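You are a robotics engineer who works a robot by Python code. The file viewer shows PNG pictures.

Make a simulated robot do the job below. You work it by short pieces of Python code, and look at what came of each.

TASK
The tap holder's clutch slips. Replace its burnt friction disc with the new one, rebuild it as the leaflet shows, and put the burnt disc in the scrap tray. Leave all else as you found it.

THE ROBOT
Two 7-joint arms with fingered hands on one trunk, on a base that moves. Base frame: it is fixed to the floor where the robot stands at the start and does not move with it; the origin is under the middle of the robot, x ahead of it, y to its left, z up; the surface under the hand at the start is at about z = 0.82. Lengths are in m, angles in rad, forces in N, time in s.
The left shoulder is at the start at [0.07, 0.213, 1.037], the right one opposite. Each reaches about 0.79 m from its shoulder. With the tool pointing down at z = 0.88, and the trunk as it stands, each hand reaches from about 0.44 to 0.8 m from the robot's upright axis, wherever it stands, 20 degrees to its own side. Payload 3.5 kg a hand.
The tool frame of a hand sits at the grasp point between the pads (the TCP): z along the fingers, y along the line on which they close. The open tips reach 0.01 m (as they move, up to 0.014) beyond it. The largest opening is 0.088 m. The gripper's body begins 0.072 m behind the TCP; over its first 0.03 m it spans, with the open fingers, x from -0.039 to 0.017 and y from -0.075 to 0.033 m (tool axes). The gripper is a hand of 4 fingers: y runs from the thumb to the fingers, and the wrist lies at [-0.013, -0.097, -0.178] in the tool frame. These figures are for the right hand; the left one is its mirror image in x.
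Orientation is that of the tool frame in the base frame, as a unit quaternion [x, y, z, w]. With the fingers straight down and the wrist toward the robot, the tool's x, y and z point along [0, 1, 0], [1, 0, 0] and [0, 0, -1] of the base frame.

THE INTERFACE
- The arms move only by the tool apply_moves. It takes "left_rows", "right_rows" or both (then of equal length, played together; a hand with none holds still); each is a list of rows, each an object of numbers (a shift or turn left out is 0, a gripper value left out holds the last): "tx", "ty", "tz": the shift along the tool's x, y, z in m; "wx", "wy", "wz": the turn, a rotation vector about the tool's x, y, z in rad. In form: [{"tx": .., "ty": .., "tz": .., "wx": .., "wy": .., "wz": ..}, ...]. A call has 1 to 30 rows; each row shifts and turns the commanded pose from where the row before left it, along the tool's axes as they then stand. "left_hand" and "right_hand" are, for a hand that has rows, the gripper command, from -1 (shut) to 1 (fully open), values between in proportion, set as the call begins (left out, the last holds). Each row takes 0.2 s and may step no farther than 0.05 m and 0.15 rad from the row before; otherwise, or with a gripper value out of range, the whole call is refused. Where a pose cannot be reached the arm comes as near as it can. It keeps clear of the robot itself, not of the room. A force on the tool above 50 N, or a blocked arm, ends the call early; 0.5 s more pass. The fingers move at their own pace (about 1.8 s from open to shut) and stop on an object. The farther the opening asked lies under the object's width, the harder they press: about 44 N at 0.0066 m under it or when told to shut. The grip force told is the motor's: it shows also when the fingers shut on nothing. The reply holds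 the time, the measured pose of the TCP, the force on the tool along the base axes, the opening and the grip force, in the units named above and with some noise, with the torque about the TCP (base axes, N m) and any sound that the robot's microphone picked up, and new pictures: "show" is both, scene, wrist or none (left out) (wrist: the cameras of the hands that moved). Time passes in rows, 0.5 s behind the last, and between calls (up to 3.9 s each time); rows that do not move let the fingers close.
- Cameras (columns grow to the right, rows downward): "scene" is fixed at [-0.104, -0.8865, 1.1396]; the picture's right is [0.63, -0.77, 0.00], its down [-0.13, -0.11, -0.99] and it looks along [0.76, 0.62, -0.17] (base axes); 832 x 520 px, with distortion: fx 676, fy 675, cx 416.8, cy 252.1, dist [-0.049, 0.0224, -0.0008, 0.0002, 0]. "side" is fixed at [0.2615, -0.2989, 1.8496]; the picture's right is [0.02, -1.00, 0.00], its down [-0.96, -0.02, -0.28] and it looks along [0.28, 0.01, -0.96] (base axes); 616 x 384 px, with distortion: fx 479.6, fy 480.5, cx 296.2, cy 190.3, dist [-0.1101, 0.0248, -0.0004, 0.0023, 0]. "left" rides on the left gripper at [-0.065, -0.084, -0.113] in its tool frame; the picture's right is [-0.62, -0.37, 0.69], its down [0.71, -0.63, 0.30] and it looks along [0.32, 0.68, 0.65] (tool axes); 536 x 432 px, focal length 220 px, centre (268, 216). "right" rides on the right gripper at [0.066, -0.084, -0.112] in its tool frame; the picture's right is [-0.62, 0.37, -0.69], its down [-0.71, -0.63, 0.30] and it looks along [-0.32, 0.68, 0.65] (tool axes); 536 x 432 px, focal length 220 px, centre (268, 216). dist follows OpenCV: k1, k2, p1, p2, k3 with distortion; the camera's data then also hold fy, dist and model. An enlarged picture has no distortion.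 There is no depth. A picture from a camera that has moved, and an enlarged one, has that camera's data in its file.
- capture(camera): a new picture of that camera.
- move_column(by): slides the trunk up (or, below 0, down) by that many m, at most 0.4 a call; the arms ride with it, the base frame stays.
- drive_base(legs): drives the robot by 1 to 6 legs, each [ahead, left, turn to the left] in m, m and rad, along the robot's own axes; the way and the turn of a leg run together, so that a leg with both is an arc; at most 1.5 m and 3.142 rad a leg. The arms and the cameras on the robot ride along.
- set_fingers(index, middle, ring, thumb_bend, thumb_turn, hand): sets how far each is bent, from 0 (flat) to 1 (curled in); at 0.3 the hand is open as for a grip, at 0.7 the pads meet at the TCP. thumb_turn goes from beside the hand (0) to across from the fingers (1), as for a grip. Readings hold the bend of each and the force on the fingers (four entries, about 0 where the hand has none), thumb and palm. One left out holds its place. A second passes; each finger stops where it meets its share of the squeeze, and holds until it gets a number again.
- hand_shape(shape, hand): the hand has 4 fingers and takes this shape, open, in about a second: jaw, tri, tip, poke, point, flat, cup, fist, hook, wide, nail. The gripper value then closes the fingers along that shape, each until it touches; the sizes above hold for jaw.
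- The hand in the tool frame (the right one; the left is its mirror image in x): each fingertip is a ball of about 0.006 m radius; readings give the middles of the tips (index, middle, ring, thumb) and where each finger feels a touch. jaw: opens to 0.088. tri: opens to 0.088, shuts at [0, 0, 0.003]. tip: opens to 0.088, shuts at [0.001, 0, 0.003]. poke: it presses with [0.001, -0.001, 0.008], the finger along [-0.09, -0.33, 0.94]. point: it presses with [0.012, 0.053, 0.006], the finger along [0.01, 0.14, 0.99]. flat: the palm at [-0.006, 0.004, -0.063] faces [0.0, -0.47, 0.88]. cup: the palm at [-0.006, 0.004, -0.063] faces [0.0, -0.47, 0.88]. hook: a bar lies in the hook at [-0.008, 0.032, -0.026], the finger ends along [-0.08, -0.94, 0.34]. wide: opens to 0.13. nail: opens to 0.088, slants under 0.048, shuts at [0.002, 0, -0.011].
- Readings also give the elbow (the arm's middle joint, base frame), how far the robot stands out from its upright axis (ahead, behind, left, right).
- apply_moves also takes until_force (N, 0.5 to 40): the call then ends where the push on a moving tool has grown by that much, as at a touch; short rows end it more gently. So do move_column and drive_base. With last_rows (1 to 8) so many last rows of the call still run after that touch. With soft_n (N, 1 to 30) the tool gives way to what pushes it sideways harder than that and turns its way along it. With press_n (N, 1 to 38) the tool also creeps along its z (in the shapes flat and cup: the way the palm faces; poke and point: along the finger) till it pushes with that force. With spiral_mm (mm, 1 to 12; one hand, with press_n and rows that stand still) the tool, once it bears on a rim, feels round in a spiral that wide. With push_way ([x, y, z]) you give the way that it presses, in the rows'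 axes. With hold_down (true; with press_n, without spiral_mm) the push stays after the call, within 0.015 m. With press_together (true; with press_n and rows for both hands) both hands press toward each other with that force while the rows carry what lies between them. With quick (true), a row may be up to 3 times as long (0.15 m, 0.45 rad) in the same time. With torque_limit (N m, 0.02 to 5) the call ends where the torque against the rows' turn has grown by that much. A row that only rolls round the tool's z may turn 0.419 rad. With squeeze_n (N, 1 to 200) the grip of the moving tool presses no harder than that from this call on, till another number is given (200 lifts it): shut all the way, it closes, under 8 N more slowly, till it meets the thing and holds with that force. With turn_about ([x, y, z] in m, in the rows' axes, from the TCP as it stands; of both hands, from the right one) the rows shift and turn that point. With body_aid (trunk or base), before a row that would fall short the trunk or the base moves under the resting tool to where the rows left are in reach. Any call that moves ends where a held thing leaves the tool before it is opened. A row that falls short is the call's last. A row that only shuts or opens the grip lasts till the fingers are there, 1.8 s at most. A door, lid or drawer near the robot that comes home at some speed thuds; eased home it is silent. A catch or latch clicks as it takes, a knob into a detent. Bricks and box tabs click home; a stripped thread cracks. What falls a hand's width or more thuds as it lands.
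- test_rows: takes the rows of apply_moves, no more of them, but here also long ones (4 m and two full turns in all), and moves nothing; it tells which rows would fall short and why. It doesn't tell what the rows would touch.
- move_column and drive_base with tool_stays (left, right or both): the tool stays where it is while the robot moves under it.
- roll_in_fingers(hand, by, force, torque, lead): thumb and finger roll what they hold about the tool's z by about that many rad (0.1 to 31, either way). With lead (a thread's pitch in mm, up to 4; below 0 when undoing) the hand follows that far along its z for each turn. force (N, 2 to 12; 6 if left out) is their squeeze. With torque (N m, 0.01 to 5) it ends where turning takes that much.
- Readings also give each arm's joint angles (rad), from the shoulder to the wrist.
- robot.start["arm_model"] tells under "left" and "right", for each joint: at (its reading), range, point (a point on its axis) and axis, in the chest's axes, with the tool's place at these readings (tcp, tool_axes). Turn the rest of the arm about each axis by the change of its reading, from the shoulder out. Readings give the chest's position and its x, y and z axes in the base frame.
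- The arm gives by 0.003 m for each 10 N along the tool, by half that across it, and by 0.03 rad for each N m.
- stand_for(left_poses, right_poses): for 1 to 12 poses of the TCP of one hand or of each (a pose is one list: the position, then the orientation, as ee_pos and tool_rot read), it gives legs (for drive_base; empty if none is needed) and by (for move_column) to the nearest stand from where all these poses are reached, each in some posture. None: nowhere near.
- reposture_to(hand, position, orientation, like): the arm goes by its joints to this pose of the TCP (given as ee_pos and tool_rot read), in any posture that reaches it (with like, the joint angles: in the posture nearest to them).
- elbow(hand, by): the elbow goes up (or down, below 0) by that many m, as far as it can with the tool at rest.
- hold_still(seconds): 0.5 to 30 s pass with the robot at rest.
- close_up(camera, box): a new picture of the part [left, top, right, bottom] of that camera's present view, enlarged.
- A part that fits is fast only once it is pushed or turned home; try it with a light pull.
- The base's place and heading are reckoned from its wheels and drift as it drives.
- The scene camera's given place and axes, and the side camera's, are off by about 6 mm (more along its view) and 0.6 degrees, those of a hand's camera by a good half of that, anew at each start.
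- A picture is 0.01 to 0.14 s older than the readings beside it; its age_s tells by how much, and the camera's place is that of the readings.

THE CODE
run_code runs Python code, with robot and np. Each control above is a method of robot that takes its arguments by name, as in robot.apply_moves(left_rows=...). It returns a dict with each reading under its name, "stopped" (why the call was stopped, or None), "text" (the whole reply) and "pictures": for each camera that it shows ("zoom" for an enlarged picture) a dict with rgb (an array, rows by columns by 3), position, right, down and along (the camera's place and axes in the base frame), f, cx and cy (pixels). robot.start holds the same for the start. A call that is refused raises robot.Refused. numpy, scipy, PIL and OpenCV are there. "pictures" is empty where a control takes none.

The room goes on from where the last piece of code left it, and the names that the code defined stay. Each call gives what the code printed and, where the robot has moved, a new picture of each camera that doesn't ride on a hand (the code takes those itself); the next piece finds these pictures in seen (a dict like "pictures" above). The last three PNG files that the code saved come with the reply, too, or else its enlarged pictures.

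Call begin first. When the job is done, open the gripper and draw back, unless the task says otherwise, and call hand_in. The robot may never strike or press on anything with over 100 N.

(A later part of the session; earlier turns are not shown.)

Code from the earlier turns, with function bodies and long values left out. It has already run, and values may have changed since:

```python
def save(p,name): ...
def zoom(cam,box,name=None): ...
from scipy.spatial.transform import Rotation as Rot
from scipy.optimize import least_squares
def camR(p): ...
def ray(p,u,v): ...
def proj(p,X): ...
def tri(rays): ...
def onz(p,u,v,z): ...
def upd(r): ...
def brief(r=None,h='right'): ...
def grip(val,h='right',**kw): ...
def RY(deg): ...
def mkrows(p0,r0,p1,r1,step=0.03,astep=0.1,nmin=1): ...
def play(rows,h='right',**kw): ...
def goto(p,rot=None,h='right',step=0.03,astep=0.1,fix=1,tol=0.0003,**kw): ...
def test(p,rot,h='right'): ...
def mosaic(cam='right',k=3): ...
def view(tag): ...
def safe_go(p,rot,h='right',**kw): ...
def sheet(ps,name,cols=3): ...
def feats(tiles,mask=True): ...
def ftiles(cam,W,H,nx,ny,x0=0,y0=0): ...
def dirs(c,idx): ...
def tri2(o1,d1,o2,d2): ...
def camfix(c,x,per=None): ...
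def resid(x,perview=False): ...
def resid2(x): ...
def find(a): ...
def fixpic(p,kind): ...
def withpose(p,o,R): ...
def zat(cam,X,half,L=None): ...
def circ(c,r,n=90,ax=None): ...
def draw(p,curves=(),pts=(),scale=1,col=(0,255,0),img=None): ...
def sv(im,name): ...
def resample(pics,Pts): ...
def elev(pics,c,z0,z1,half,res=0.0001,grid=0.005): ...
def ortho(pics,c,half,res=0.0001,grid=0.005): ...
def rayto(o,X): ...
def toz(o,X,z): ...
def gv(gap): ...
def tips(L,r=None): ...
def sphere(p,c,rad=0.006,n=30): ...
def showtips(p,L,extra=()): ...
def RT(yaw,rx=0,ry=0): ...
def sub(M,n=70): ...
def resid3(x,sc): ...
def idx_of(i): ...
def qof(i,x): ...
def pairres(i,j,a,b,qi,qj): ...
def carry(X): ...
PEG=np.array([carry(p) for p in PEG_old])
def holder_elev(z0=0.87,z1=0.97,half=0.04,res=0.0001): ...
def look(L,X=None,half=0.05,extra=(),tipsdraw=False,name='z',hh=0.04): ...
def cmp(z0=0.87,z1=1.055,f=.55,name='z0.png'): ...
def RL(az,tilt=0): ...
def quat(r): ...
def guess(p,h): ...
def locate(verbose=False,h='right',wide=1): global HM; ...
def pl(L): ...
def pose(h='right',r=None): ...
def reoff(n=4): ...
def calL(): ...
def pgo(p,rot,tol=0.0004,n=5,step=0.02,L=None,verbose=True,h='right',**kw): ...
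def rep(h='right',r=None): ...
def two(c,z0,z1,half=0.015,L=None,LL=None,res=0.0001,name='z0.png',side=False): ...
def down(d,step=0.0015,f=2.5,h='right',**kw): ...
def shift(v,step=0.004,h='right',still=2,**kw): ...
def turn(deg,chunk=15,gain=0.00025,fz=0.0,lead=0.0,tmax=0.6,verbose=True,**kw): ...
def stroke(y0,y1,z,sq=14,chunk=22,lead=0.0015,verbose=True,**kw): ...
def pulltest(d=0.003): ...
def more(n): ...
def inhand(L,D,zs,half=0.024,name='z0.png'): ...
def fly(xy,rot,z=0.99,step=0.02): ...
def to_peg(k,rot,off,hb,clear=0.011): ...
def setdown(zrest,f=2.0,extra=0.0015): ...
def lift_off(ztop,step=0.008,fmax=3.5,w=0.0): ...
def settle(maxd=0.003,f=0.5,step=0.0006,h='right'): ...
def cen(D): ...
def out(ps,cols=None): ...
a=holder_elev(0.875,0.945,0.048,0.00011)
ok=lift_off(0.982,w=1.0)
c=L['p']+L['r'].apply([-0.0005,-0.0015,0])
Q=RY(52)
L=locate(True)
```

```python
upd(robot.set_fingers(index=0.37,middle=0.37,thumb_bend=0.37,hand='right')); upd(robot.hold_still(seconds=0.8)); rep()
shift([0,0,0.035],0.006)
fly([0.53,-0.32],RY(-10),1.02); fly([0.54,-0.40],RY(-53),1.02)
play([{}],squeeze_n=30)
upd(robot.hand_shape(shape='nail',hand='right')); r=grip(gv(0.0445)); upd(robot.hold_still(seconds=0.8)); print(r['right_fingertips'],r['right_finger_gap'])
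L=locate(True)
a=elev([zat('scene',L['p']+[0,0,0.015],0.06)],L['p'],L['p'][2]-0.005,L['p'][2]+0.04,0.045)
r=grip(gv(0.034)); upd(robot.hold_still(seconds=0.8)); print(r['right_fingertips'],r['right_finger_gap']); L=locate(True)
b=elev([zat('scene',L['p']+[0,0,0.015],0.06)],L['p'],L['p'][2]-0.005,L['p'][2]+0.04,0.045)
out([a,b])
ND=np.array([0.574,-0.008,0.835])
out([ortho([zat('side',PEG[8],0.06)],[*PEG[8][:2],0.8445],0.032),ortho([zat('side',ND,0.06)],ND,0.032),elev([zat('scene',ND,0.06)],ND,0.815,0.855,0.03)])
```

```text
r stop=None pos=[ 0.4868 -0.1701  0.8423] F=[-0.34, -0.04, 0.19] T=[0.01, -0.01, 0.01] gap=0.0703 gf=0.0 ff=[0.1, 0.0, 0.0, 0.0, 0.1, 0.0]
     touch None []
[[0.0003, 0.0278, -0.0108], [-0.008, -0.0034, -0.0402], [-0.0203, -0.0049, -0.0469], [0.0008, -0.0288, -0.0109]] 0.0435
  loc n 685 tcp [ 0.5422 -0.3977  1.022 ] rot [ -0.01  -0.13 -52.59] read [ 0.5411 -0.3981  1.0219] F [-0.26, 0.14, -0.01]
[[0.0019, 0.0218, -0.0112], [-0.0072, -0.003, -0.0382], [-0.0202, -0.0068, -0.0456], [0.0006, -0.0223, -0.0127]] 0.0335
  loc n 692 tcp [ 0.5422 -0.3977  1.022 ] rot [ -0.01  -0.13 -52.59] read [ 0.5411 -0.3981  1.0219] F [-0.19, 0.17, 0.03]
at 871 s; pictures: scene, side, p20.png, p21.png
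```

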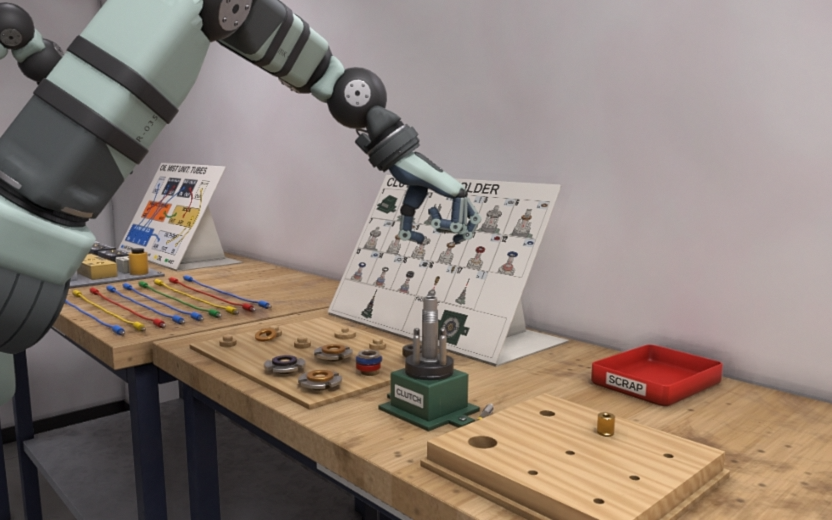

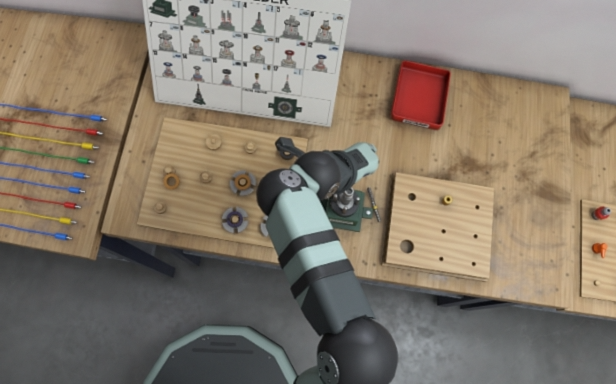

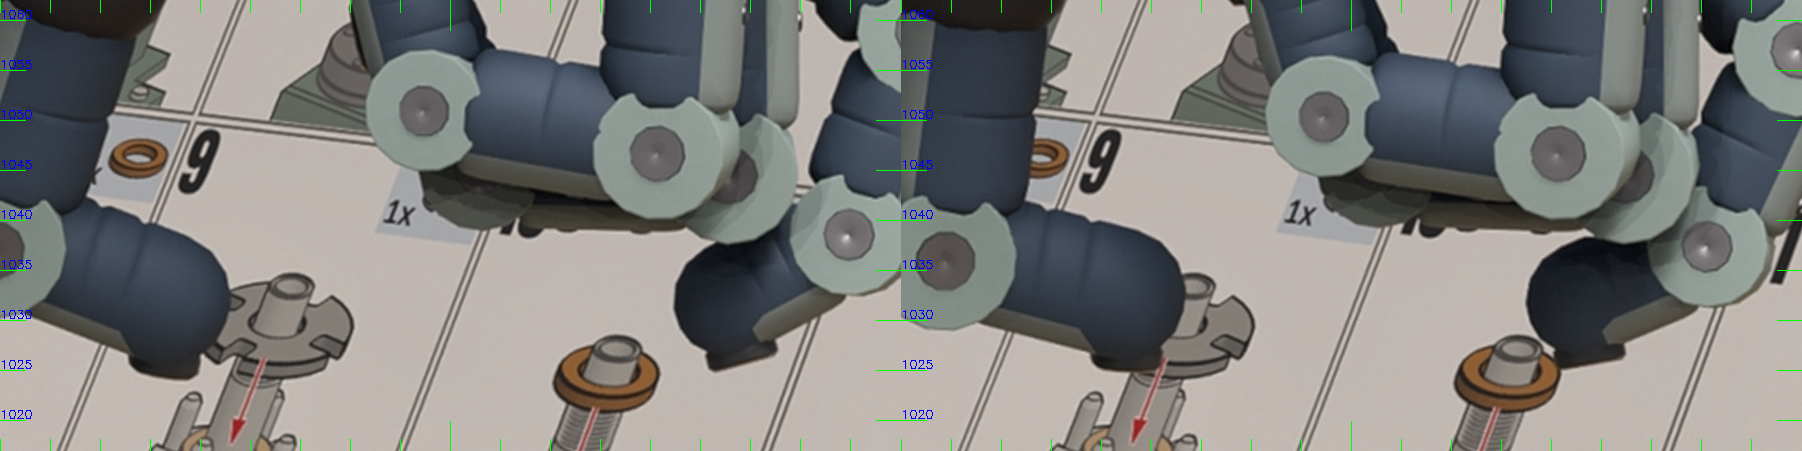

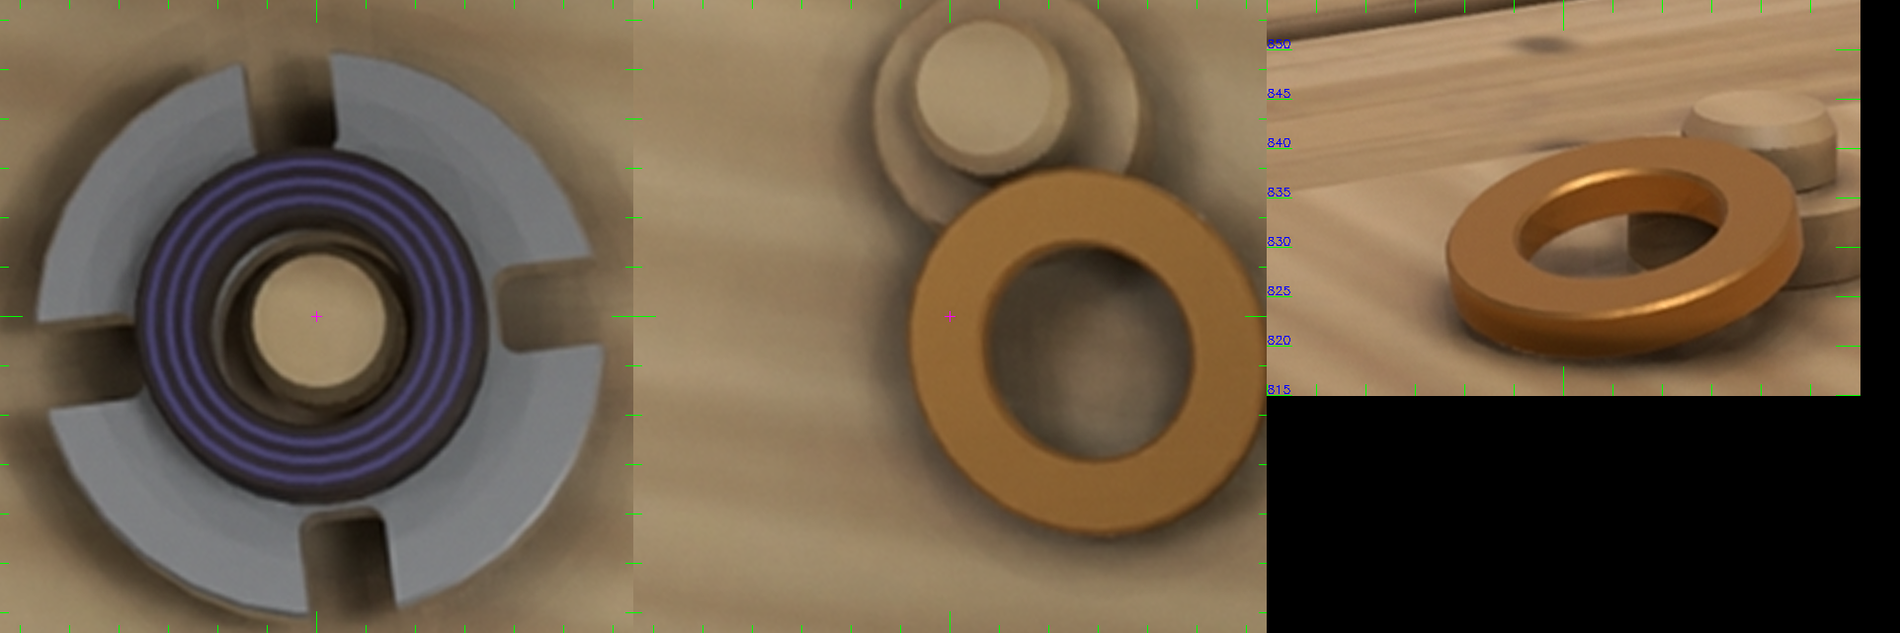

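```python
grip(gv(0.042))
BD=np.array([0.4860,-0.1704]); Q=RY(52); ON=np.array([0.001,-0.0003,0])
fly([0.51,-0.30],RY(-5),1.0); fly(BD,Q,0.95)
safe_go([*BD,0.87],Q,fix=0)
L=pgo(np.r_[BD,0.8405]-Q.apply(ON),Q,step=0.005,until_force=2.5)
a=zat('right',[*BD,0.843],0.04,L)
r=play([{}]*6,press_n=3); rep()
r=upd(robot.apply_moves(right_rows=[{}]*12,right_hand=-1,squeeze_n=5,press_n=3)); rep(); print(r['right_fingertips'])
L=locate(True)
out([a,zat('right',[*BD,0.843],0.04,L),zat('scene',[*BD,0.843],0.05)])
```

```text
loc n 42 tcp [ 0.4872 -0.1711  0.8393] rot [ 0.2   0.01 52.1 ] read [ 0.4872 -0.1711  0.8395] F [-0.8, 0.1, 0.1]
  r stop=None pos=[ 0.4872 -0.1716  0.8368] F=[0.0, -0.44, 1.18] T=[0.0, 0.0, -0.03] gap=0.0419 gf=0.1 ff=[1.4, 0.0, 0.0, 0.1, 1.9, 0.0]
     touch [[0.0042, 0.024, -0.0037], None, None, [-0.0023, -0.0225, -0.0054]] ["right joints allow a turn about the tool's z of: [2.443, -2.793]"]
  r stop=None pos=[ 0.4873 -0.1714  0.837 ] F=[0.32, -0.19, 3.34] T=[0.03, -0.01, 0.01] gap=0.0291 gf=5.4 ff=[7.1, 0.0, 0.0, 0.0, 6.1, 0.1]
     touch [[0.0009, 0.0159, -0.0067], None, None, [0.0016, -0.0176, -0.0079]] ["right joints allow a turn about the tool's z of: [2.443, -2.793]"]
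[[0.002, 0.0195, -0.0104], [-0.0064, -0.0022, -0.0478], [-0.0207, -0.004, -0.054], [0.0021, -0.0218, -0.0122]]
  loc n 50 tcp [ 0.4876 -0.1705  0.8363] rot [ 0.22 -0.1  52.09] read [ 0.4873 -0.1714  0.837 ] F [0.32, -0.19, 3.34]
at 886 s; pictures: scene, side, p22.png
```

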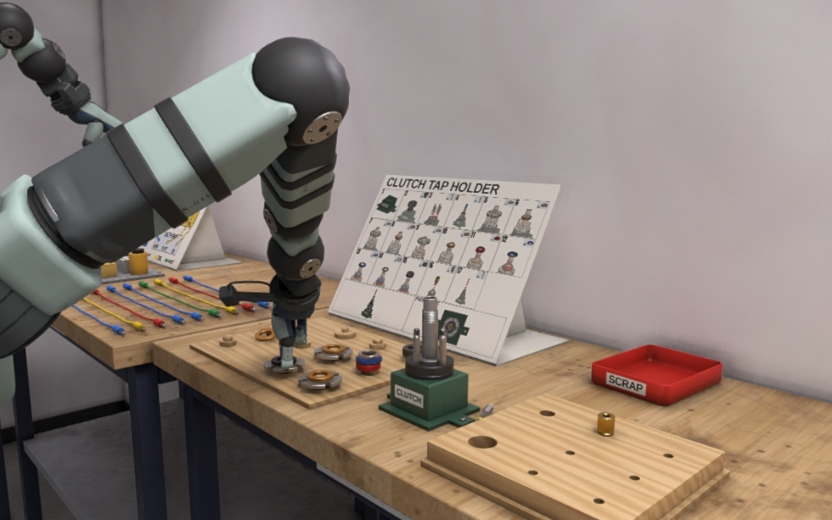

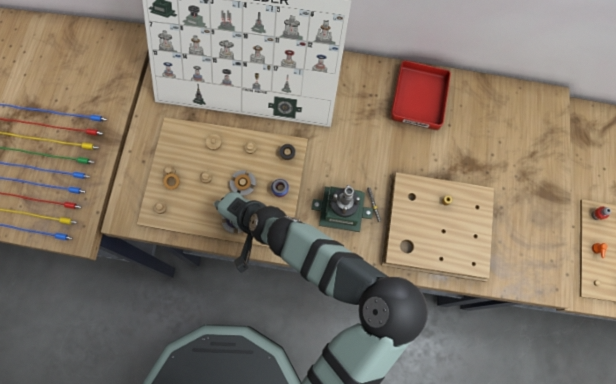

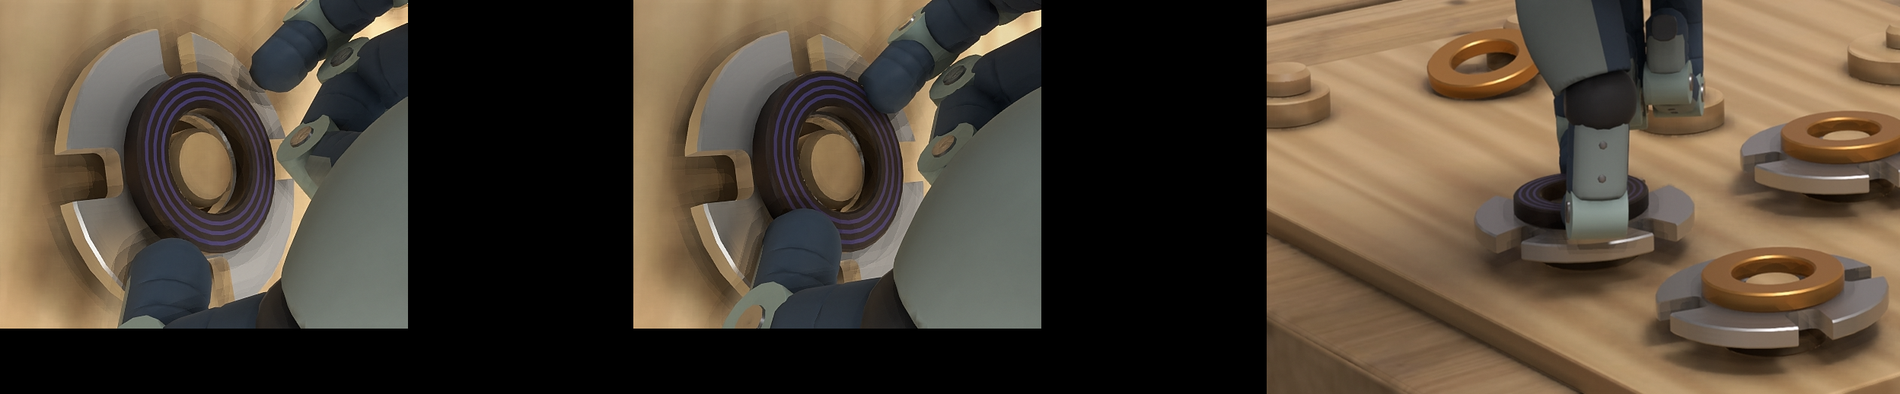

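```python
r=shift([0,0,0.006],0.003,still=4); rep()
r=upd(robot.hold_still(seconds=3)); rep(); print(r['right_fingertips'])
L=locate(True)
out([zat('right',[*BD,0.848],0.035,L),zat('scene',[*BD,0.846],0.05)])
```

```text
r stop=None pos=[ 0.4869 -0.1702  0.8419] F=[0.23, -0.24, -0.12] T=[0.0, 0.01, -0.03] gap=0.0287 gf=5.0 ff=[5.0, 0.0, 0.0, 0.0, 5.1, 0.0]
     touch [[0.0003, 0.0161, -0.0065], None, None, [0.0003, -0.0171, -0.0055]] ["right joints allow a turn about the tool's z of: [2.443, -2.793]"]
  r stop=None pos=[ 0.4869 -0.1702  0.8417] F=[-0.03, -0.06, -0.24] T=[-0.02, 0.02, 0.0] gap=0.0283 gf=5.4 ff=[4.9, 0.1, 0.1, 0.0, 5.1, 0.0]
     touch [[-0.0002, 0.0161, -0.0073], None, None, [0.0003, -0.0184, -0.0046]] []
[[0.0015, 0.02, -0.0095], [-0.0064, -0.0022, -0.0478], [-0.0207, -0.004, -0.054], [0.0012, -0.0221, -0.0109]]
  loc n 48 tcp [ 0.4876 -0.1703  0.8413] rot [ 0.17 -0.07 52.11] read [ 0.4869 -0.1702  0.8417] F [-0.03, -0.06, -0.24]
at 890 s; pictures: scene, side, p23.png
```

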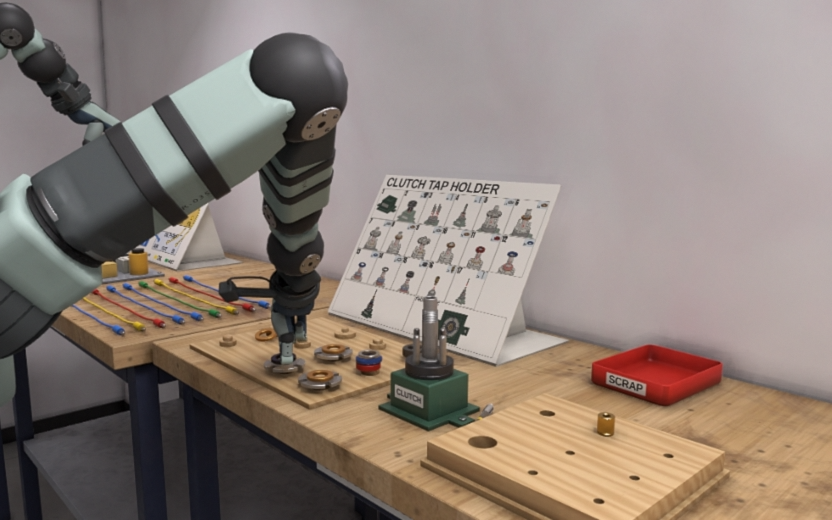

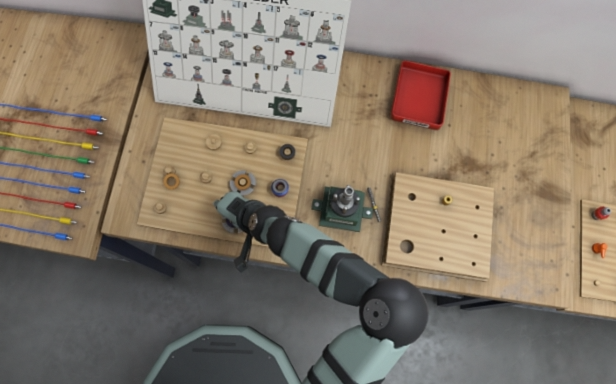

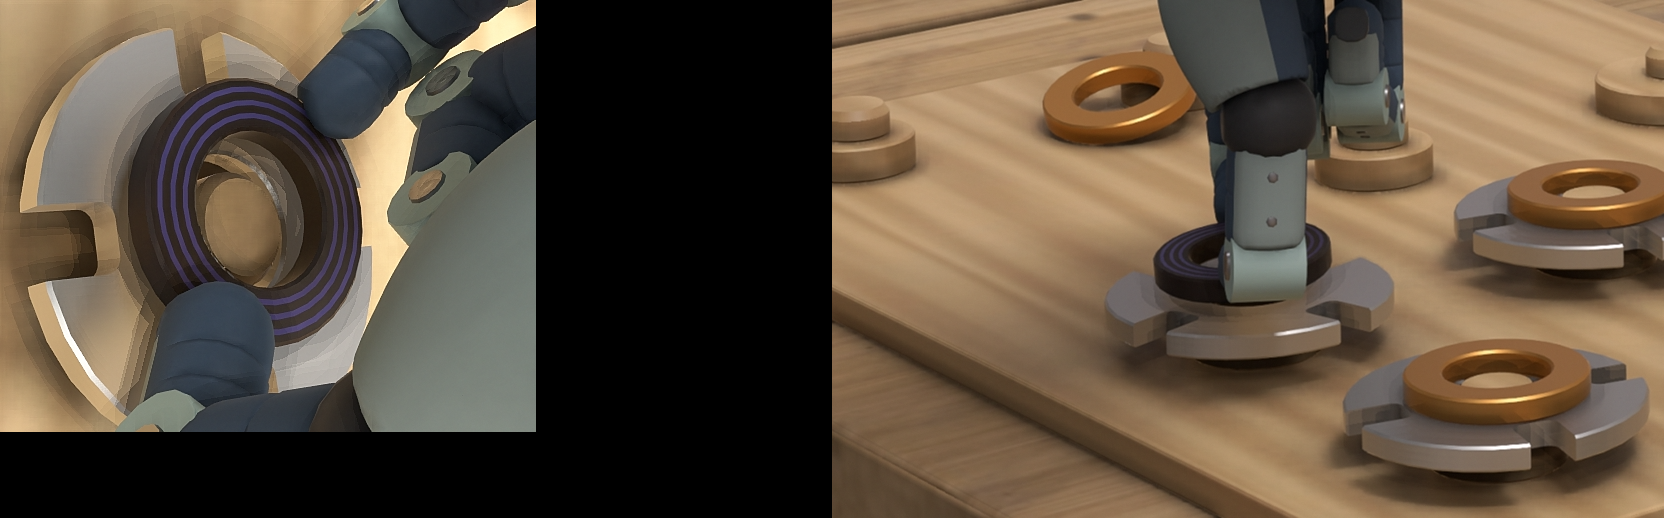

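```python
r=shift([0,0,0.012],0.004,still=0)
t=PEG[4]-Q.apply([0.0003,-0.001,0])
r=goto([*t[:2],0.853],Q,fix=0,step=0.012); rep()
if not r['stopped']:
    L=pgo([*t[:2],0.843],Q,tol=0.0006,n=3,step=0.004)
    L=setdown(0.8325,f=1.5,extra=0.0005)
L=locate(True)
out([zat('right',PEG[4],0.035,L),zat('scene',PEG[4],0.05)])
```

```text
r stop=None pos=[ 0.5829 -0.0994  0.8521] F=[0.1, -0.5, -0.1] T=[-0.03, -0.03, 0.02] gap=0.0283 gf=4.9 ff=[4.8, 0.1, 0.0, 0.0, 5.1, 0.0]
     touch [[-0.0001, 0.0161, -0.0067], None, None, [0.0, -0.0181, -0.0049]] ["right joints allow a turn about the tool's z of: [1.745, -1.396]"]
  loc n 188 tcp [ 0.5841 -0.0973  0.8435] rot [ 0.13 -0.1  51.99] read [ 0.5846 -0.0982  0.8429] F [0.1, 0.7, 0.0]
STOP: stopped in row 8 (right hand): the force on the tool changed by as much as was asked; the commanded pose now lies on the row's line, as far along as the tool got
  loc n 133 tcp [ 0.5832 -0.098   0.8337] rot [ 0.14 -0.08 52.  ] read [ 0.582  -0.098   0.8341] F [0.0, 0.1, -0.2]
  r stop=stopped in row 8 (right hand): the force on the tool changed by as much as was asked; the commanded pose now lies on the row's line, as far along as the tool got pos=[ 0.582  -0.098   0.8341] F=[0.0, 0.1, -0.2] T=[-0.02, 0.02, -0.01] gap=0.0281 gf=4.9 ff=[4.8, 0.0, 0.0, 0.1, 4.9, 0.0]
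     touch [[-0.0009, 0.0166, -0.0061], None, None, [-0.0008, -0.0181, -0.0053]] ["right joints allow a turn about the tool's z of: [1.745, -1.396]", "stopped in row 8 (right hand): the force on the tool changed by as much as was asked; the commanded pose now lies on the row's line, as far along as the tool got"]
   above rest by 1.2 mm
  loc n 134 tcp [ 0.5831 -0.098   0.8337] rot [ 0.13 -0.07 51.98] read [ 0.582  -0.098   0.8341] F [0.0, 0.1, -0.2]
at 899 s; pictures: scene, side, p24.png
```

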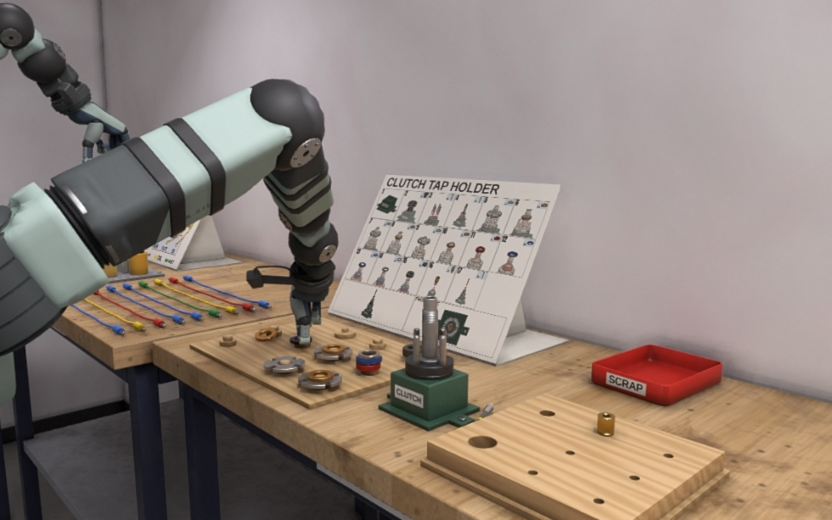

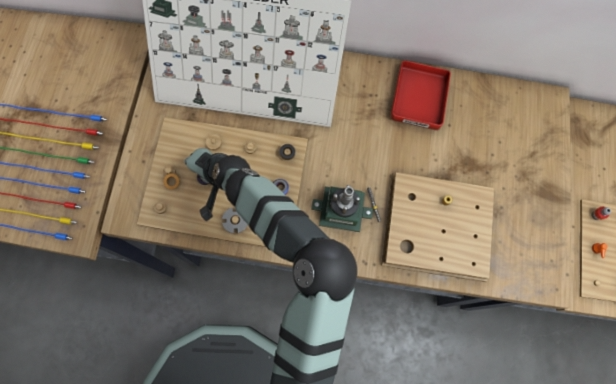

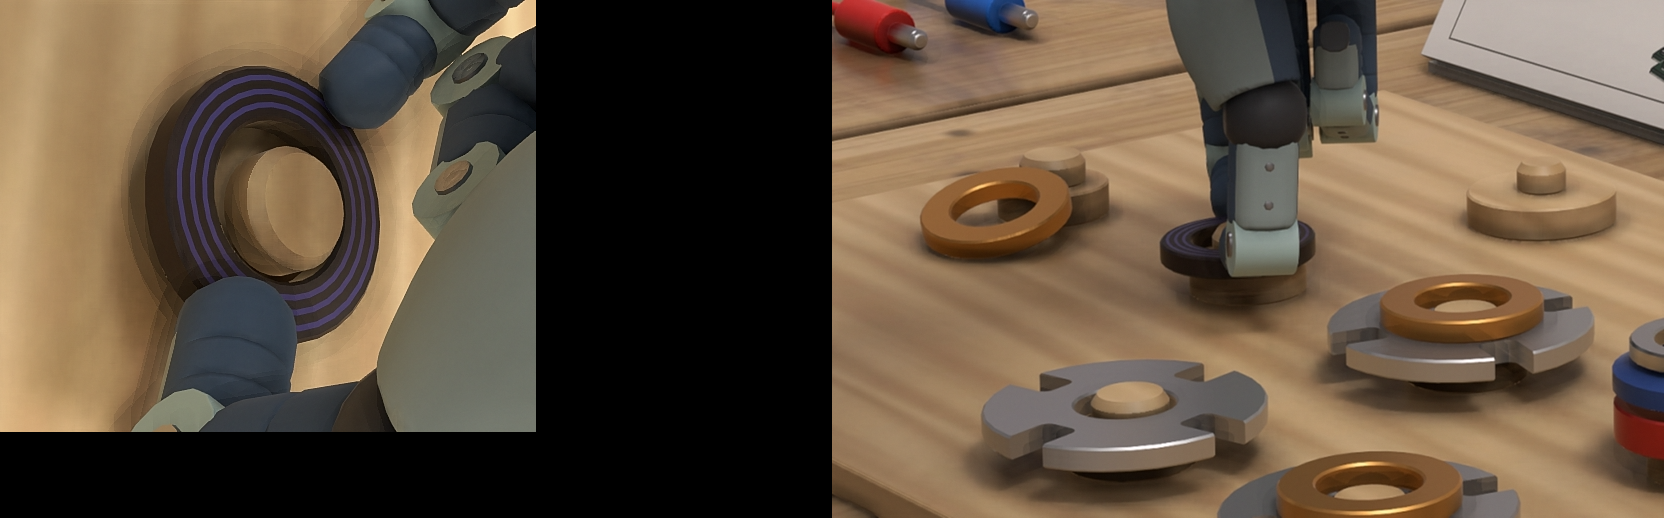

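```python
grip(gv(0.046)); shift([0,0,0.03],0.006)
play([{}],squeeze_n=30); upd(robot.hand_shape(shape='tri',hand='right')); grip(gv(0.05))
ND=np.array([0.5706,-0.022,0.8365])
safe_go([0.575,-0.075,0.90],RY(52),fix=0)
L=locate(True)
pics=[zat('scene',ND,0.05),zat('right',ND,0.035,L)]
safe_go([0.57,-0.20,0.97],RY(30),fix=0)
pics.append(zat('side',ND,0.05))
from scipy.ndimage import map_coordinates, gaussian_filter
def ringpts(x,r,dz,n=120):
    R=Rot.from_rotvec([x[3],x[4],0]); return circ(x[:3],r,n,R)+R.apply([0,0,dz])
def edgefit(pics,x0,circles,rng_mm=(2.0,1.2,0.7,0.5),prior=None):
    x=np.array(x0,float); G=[gaussian_filter(np.asarray(p['rgb'],float),(1,1,0)) for p in pics]
    for rm in rng_mm:
        obs=[]
        for k,p in enumerate(pics):
            pxmm=p['f']/np.linalg.norm(x[:3]-p['position'])/1000
            for ci,(r,dz) in enumerate(circles):
                uv=proj(p,ringpts(x,r,dz)); t=np.gradient(uv,axis=0); nn=np.c_[t[:,1],-t[:,0]]; nn/=np.linalg.norm(nn,axis=1,keepdims=True)
                s=np.arange(-rm*pxmm,rm*pxmm+0.1,0.5); P=uv[:,None,:]+s[None,:,None]*nn[:,None,:]-0.5
                V=np.stack([map_coordinates(G[k][...,c],[P[...,1],P[...,0]],order=1,mode='nearest') for c in range(3)],-1)
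                g=np.linalg.norm(np.gradient(V,axis=1),axis=2); j=g.argmax(1); gm=g.max(1)
                ok=(gm>1.5)&(j>0)&(j<len(s)-1)
                obs.append((k,ci,ok,uv+s[j][:,None]*nn,nn,pxmm))
        def f(y):
            e=[((proj(pics[k],ringpts(y,*circles[ci]))-q)*nn).sum(1)[ok]/pm for k,ci,ok,q,nn,pm in obs]
            if prior is not None: e.append((y-x0)/np.array(prior)*0.3)
            return np.concatenate(e)
        s_=least_squares(f,x,loss='cauchy',f_scale=max(rm/4,0.15),x_scale=[.001]*3+[.05]*2); x=s_.x
    return x,float(np.median(abs(f(x))))
a=np.radians(19); x0=np.r_[ND,np.radians(17)*np.sin(a),-np.radians(17)*np.cos(a)]
x,e=edgefit(pics,x0,[(0.0175,0),(0.0107,0)],(3,2,1.2,0.7,0.5)); n=Rot.from_rotvec([x[3],x[4],0]).apply([0,0,1]); print(x,e,n,np.degrees(np.arccos(n[2])),np.degrees(np.arctan2(-n[1],-n[0])))
out([draw(p,[ringpts(x,0.0175,0,60),ringpts(x,0.0107,0,40)]) for p in pics])
```

```text
loc n 250 tcp [ 0.573  -0.0738  0.8999] rot [ 0.08 -0.08 51.97] read [ 0.574  -0.0756  0.9   ] F [-0.3, 0.1, 0.2]
[ 0.57   -0.0225  0.8364  0.0815 -0.2445] 0.12473978918293646 [-0.2418 -0.0806  0.967 ] 14.765677521547406 18.435366617888153
at 907 s; pictures: scene, side, p25.png
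```

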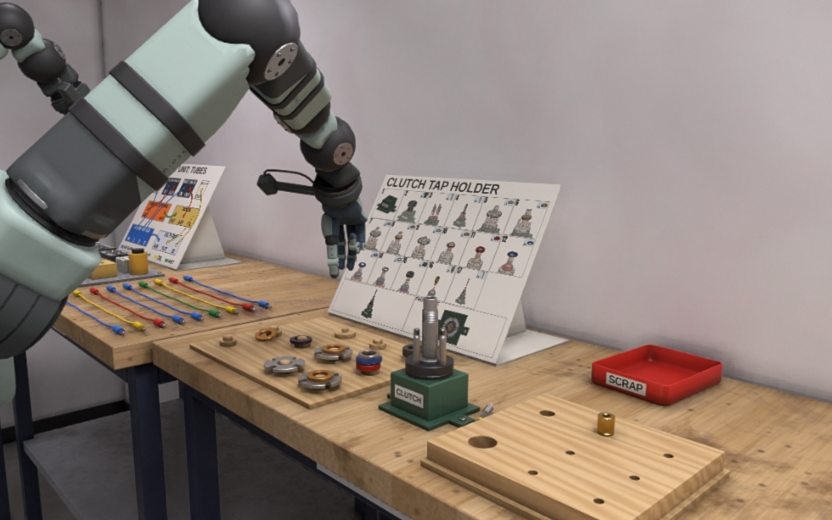

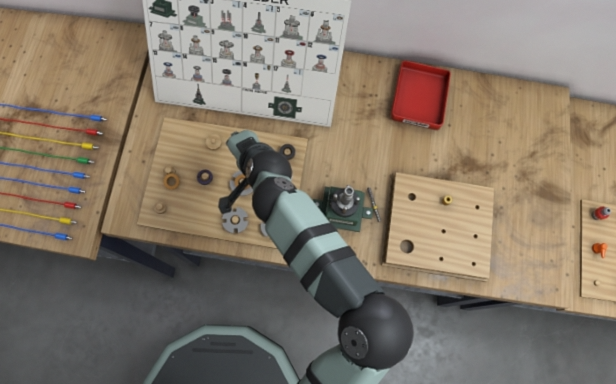

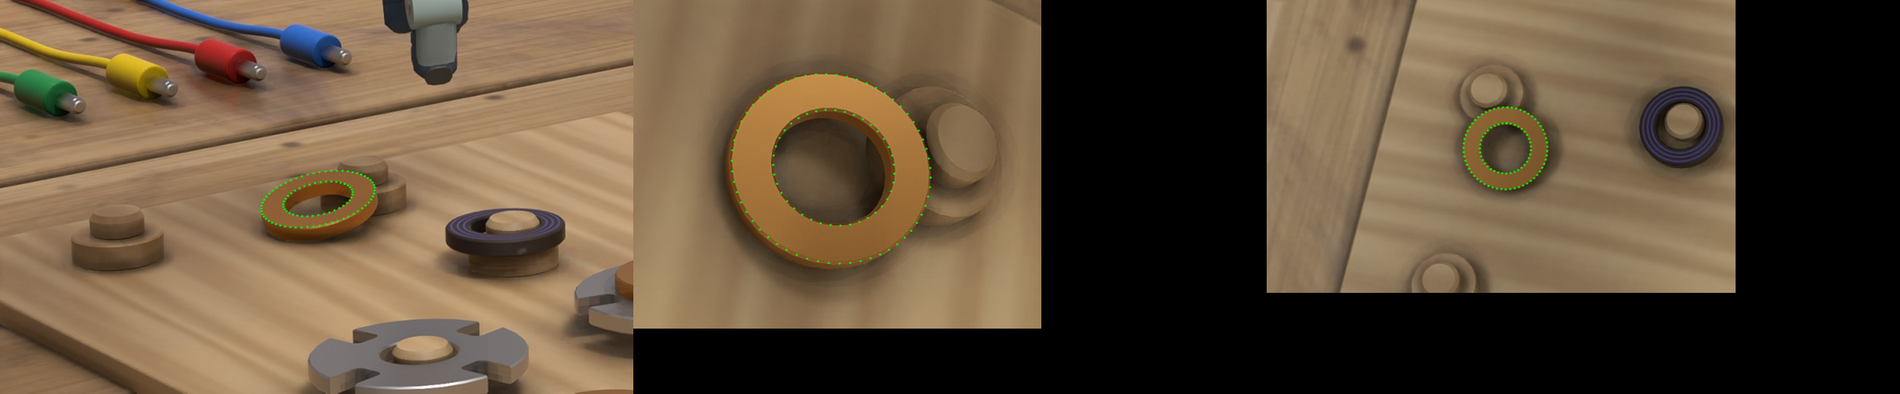

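```python
NDM=x[:3]-0.0018*n
upd(robot.hand_shape(shape='tip',hand='right')); grip(gv(0.046))
Q=RY(108.4); OT=np.array([0.0004,-0.0003,0.0038])
r=safe_go([0.57,-0.08,0.93],RY(80),fix=0)
if r: r=safe_go([*NDM[:2],0.875],Q,fix=0)
if r:
    print(r['right_joint angles'],r['right_elbow'])
    L=pgo(NDM-Q.apply(OT)+[0,0,0.012],Q,tol=0.0006)
    L=pgo(NDM-Q.apply(OT),Q,L=L,tol=0.0004,step=0.003,until_force=2.5); rep()
    b=zat('right',NDM,0.035,L)
    out([draw(b,[ringpts(x,0.0175,0,60)]),zat('scene',NDM,0.05)])
```

```text
[1.936, -0.054, 0.698, 0.843, -0.054, -1.171, -1.51] [0.3613, -0.2537, 1.1215]
  loc n 21 tcp [ 0.5707 -0.0216  0.8513] rot [  0.48   0.2  108.78] read [ 0.5702 -0.0224  0.8503] F [-0.1, -0.3, 0.8]
  loc n 9 tcp [ 0.5696 -0.0222  0.8379] rot [  0.06  -0.04 108.35] read [ 0.5694 -0.022   0.8376] F [1.0, -0.2, 1.4]
  r stop=None pos=[ 0.5694 -0.022   0.8376] F=[1.0, -0.2, 1.4] T=[0.0, 0.03, -0.01] gap=0.0451 gf=0.1 ff=[0.0, 0.1, 0.0, 0.0, 0.0, 0.0]
     touch None ["right joints allow a turn about the tool's z of: [2.269, -0.175]"]
at 920 s; pictures: scene, side, p26.png
```

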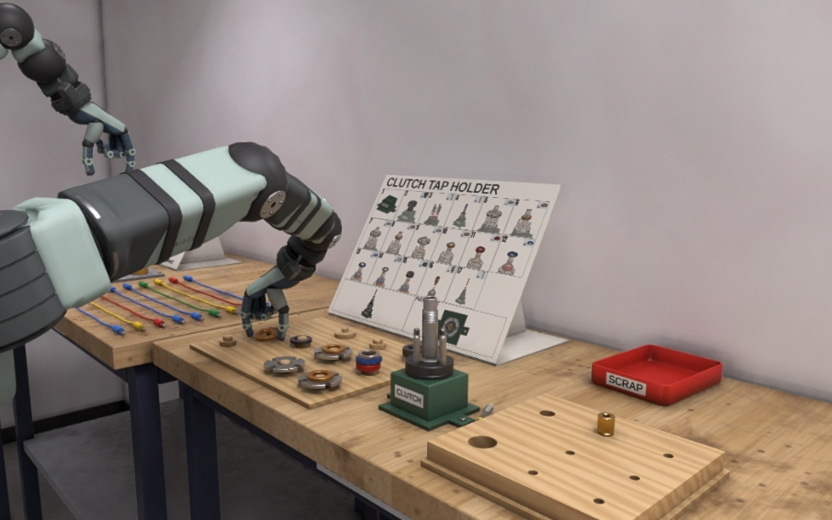

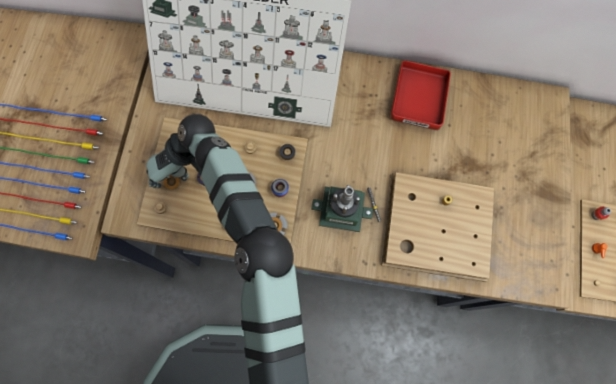

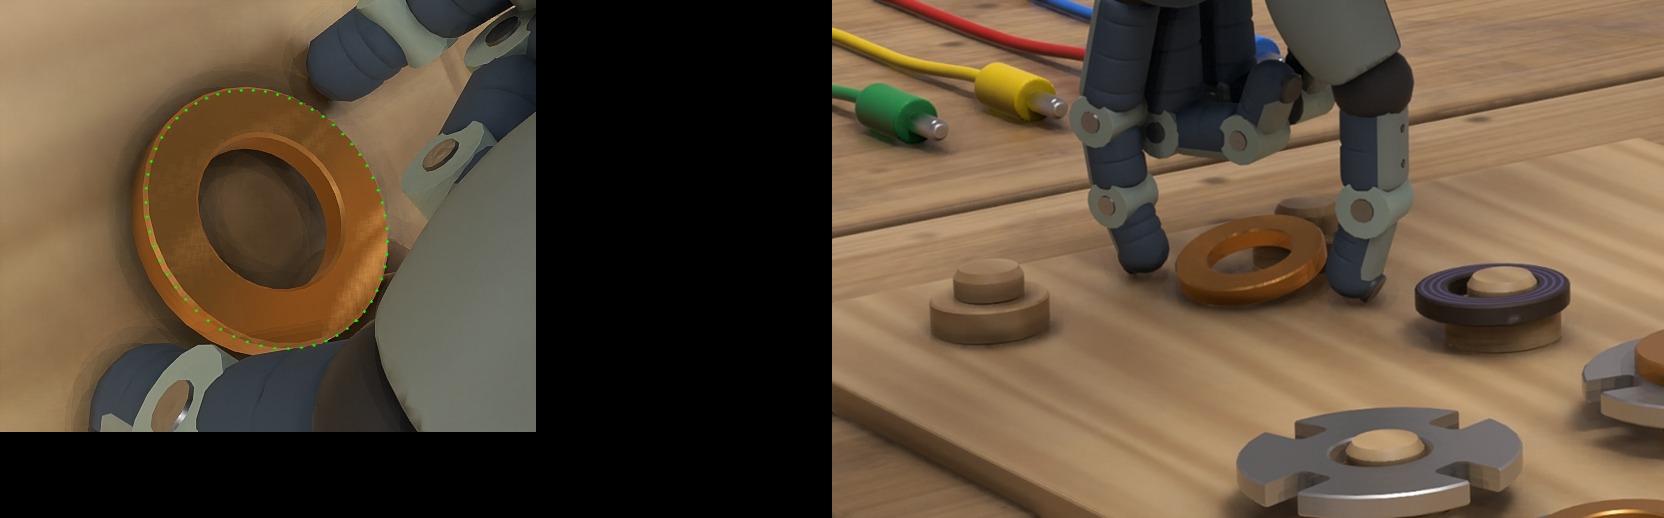

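```python
shift([0.0008,0.0003,0.0004]); L=locate(True)
r=grip(-1,squeeze_n=5); r=upd(robot.hold_still(seconds=2.0)); rep(); print(r['right_fingertips'])
r=shift([0,0,0.008],0.002,still=4); rep()
r=upd(robot.hold_still(seconds=1.5)); rep()
L=locate(True)
c=L['p']+L['r'].apply(OT)+0.0018*n
pics=[zat('scene',c,0.05),zat('right',c,0.035,L)]
x2,e=edgefit(pics,np.r_[c,x[3:]],[(0.0175,0),(0.0107,0)],(2,1.2,0.7,0.5)); n2=Rot.from_rotvec([x2[3],x2[4],0]).apply([0,0,1]); print(x2,e,L['r'].inv().apply(x2[:3]-L['p']),L['r'].inv().apply(n2))
out([draw(p,[ringpts(x2,0.0175,0,60),ringpts(x2,0.0107,0,40)]) for p in pics])
```

```text
loc n 10 tcp [ 0.5713 -0.0225  0.839 ] rot [  0.04  -0.05 108.25] read [ 0.57   -0.0229  0.8391] F [-0.08, 0.13, -0.12]
  r stop=None pos=[ 0.5699 -0.0229  0.8391] F=[-0.02, -0.07, 0.33] T=[0.0, 0.01, 0.01] gap=0.0296 gf=5.3 ff=[4.3, 0.1, 0.0, 0.0, 4.5, 0.0]
     touch [[0.0005, 0.0163, 0.0029], None, None, [0.0006, -0.0182, 0.0021]] []
[[-0.0006, 0.02, 0.0023], [-0.0069, -0.0017, -0.0479], [-0.0205, -0.0038, -0.054], [0.0004, -0.0216, 0.0027]]
  r stop=None pos=[ 0.5706 -0.0232  0.8472] F=[-0.16, -0.12, -0.5] T=[0.01, 0.0, -0.03] gap=0.0295 gf=4.8 ff=[4.5, 0.0, 0.1, 0.0, 4.5, 0.1]
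     touch [[-0.0003, 0.0159, 0.0031], None, None, [0.0001, -0.0181, 0.0021]] ["right joints allow a turn about the tool's z of: [2.269, -0.175]"]
  r stop=None pos=[ 0.5706 -0.0232  0.8471] F=[0.02, -0.07, -0.41] T=[-0.01, 0.06, -0.02] gap=0.0295 gf=5.7 ff=[4.6, 0.0, 0.1, 0.0, 4.5, 0.0]
     touch [[-0.0006, 0.0163, 0.0031], None, None, [0.0003, -0.0179, 0.0016]] []
  loc n 13 tcp [ 0.5711 -0.023   0.8469] rot [  0.    -0.1  108.33] read [ 0.5706 -0.0232  0.8471] F [0.02, -0.07, -0.41]
[ 0.5699 -0.0233  0.8442  0.0896 -0.2546] 0.12485760802736003 [0.0012 0.0001 0.0028] [ 0.2667 -0.0032 -0.9638]
at 928 s; pictures: scene, side, p27.png
```

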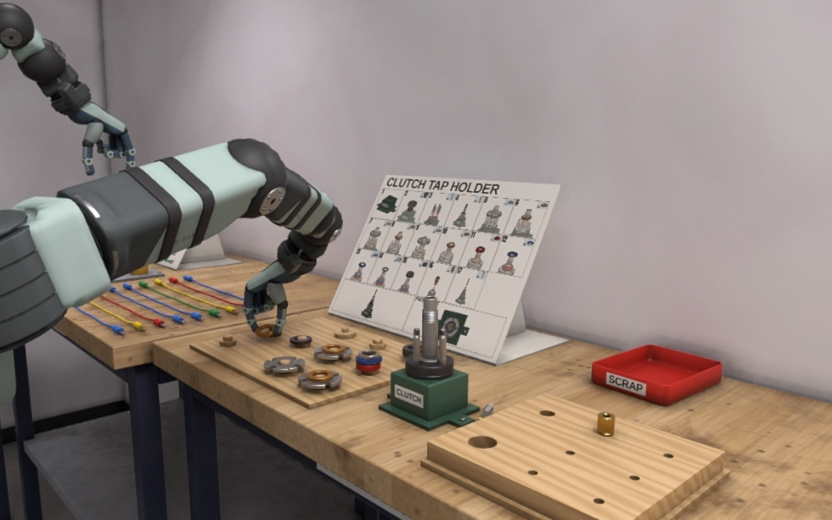

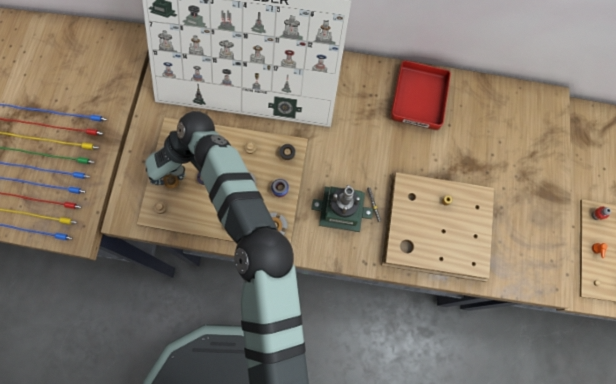

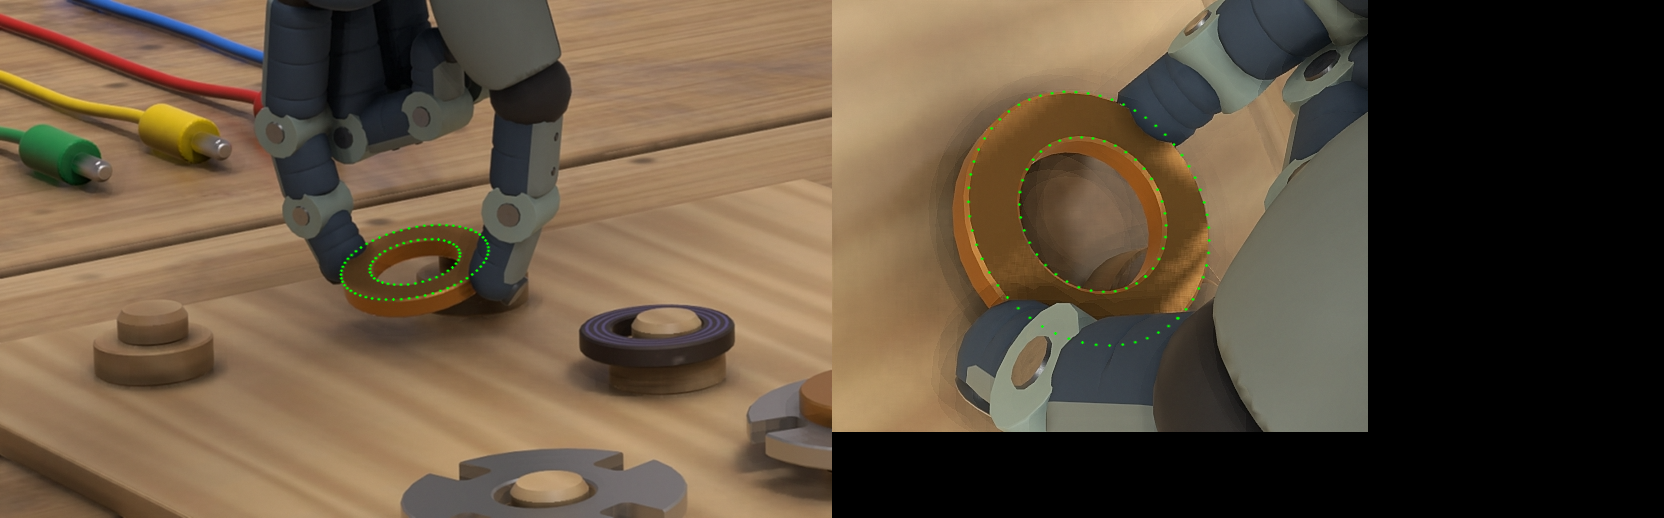

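```python
DT=np.array([0.0012,0.0001,0.0028]); DN=np.array([0.2667,-0.0032,-0.9638])
Q=RT(97,0,15.5); print(Q.apply(DN))
shift([0,0,0.025],0.005,still=0)
t=np.r_[PEG[8][:2],0.875]-Q.apply(DT)
r=safe_go(t,Q,fix=0,step=0.012,astep=0.05); rep()
L=locate(True)
PL=np.r_[PEG[8][:2],0.8395]
pics=[zat('scene',PL+[0,0,0.015],0.06),zat('right',PL+[0,0,0.01],0.05,L)]
xp,e=edgefit(pics,np.r_[PL,0,0],[(0.0288,0),(0.0107,0)],(2.5,1.5,0.8,0.5),prior=[.01,.01,.0003,.01,.01]); print(xp,e)
c=L['p']+L['r'].apply(DT)
pics2=[zat('scene',c,0.05),zat('right',c,0.035,L)]
x2,e=edgefit(pics2,np.r_[c,0,0],[(0.0175,0),(0.0107,0)],(2,1.2,0.7,0.5)); n2=Rot.from_rotvec([x2[3],x2[4],0]).apply([0,0,1]); print(x2,e,L['r'].inv().apply(x2[:3]-L['p']),L['r'].inv().apply(n2))
cv=[ringpts(xp,0.0288,0,60),ringpts(xp,0.0107,0,40),ringpts(x2,0.0175,0,60),ringpts(x2,0.0107,0,40)]
out([draw(p,cv) for p in pics]+[ortho([pics[1]],xp[:3],0.034,0.00013)])
```

```text
[ 0.0009 -0.0031  1.    ]
  r stop=None pos=[ 0.4876 -0.1695  0.8796] F=[-0.5, -0.8, -0.4] T=[0.02, 0.03, -0.02] gap=0.0304 gf=5.0 ff=[4.9, 0.0, 0.0, 0.1, 4.9, 0.0]
     touch [[-0.0002, 0.0166, 0.0029], None, None, [-0.0004, -0.0164, 0.0019]] ["right joints allow a turn about the tool's z of: [2.793, -1.222]"]
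  loc n 0 tcp [ 0.4867 -0.1705  0.8797] rot [15.69  0.48 96.9 ] read [ 0.4876 -0.1695  0.8796] F [-0.5, -0.8, -0.4]
[ 0.4848 -0.1721  0.8404  0.0005  0.0033] 0.1033500164780845
[ 0.485  -0.1704  0.8772 -0.0185 -0.0093] 0.08856098857886219 [0.0009 0.0003 0.0028] [ 0.2772  0.011  -0.9608]
at 933 s; pictures: scene, side, p28.png
```

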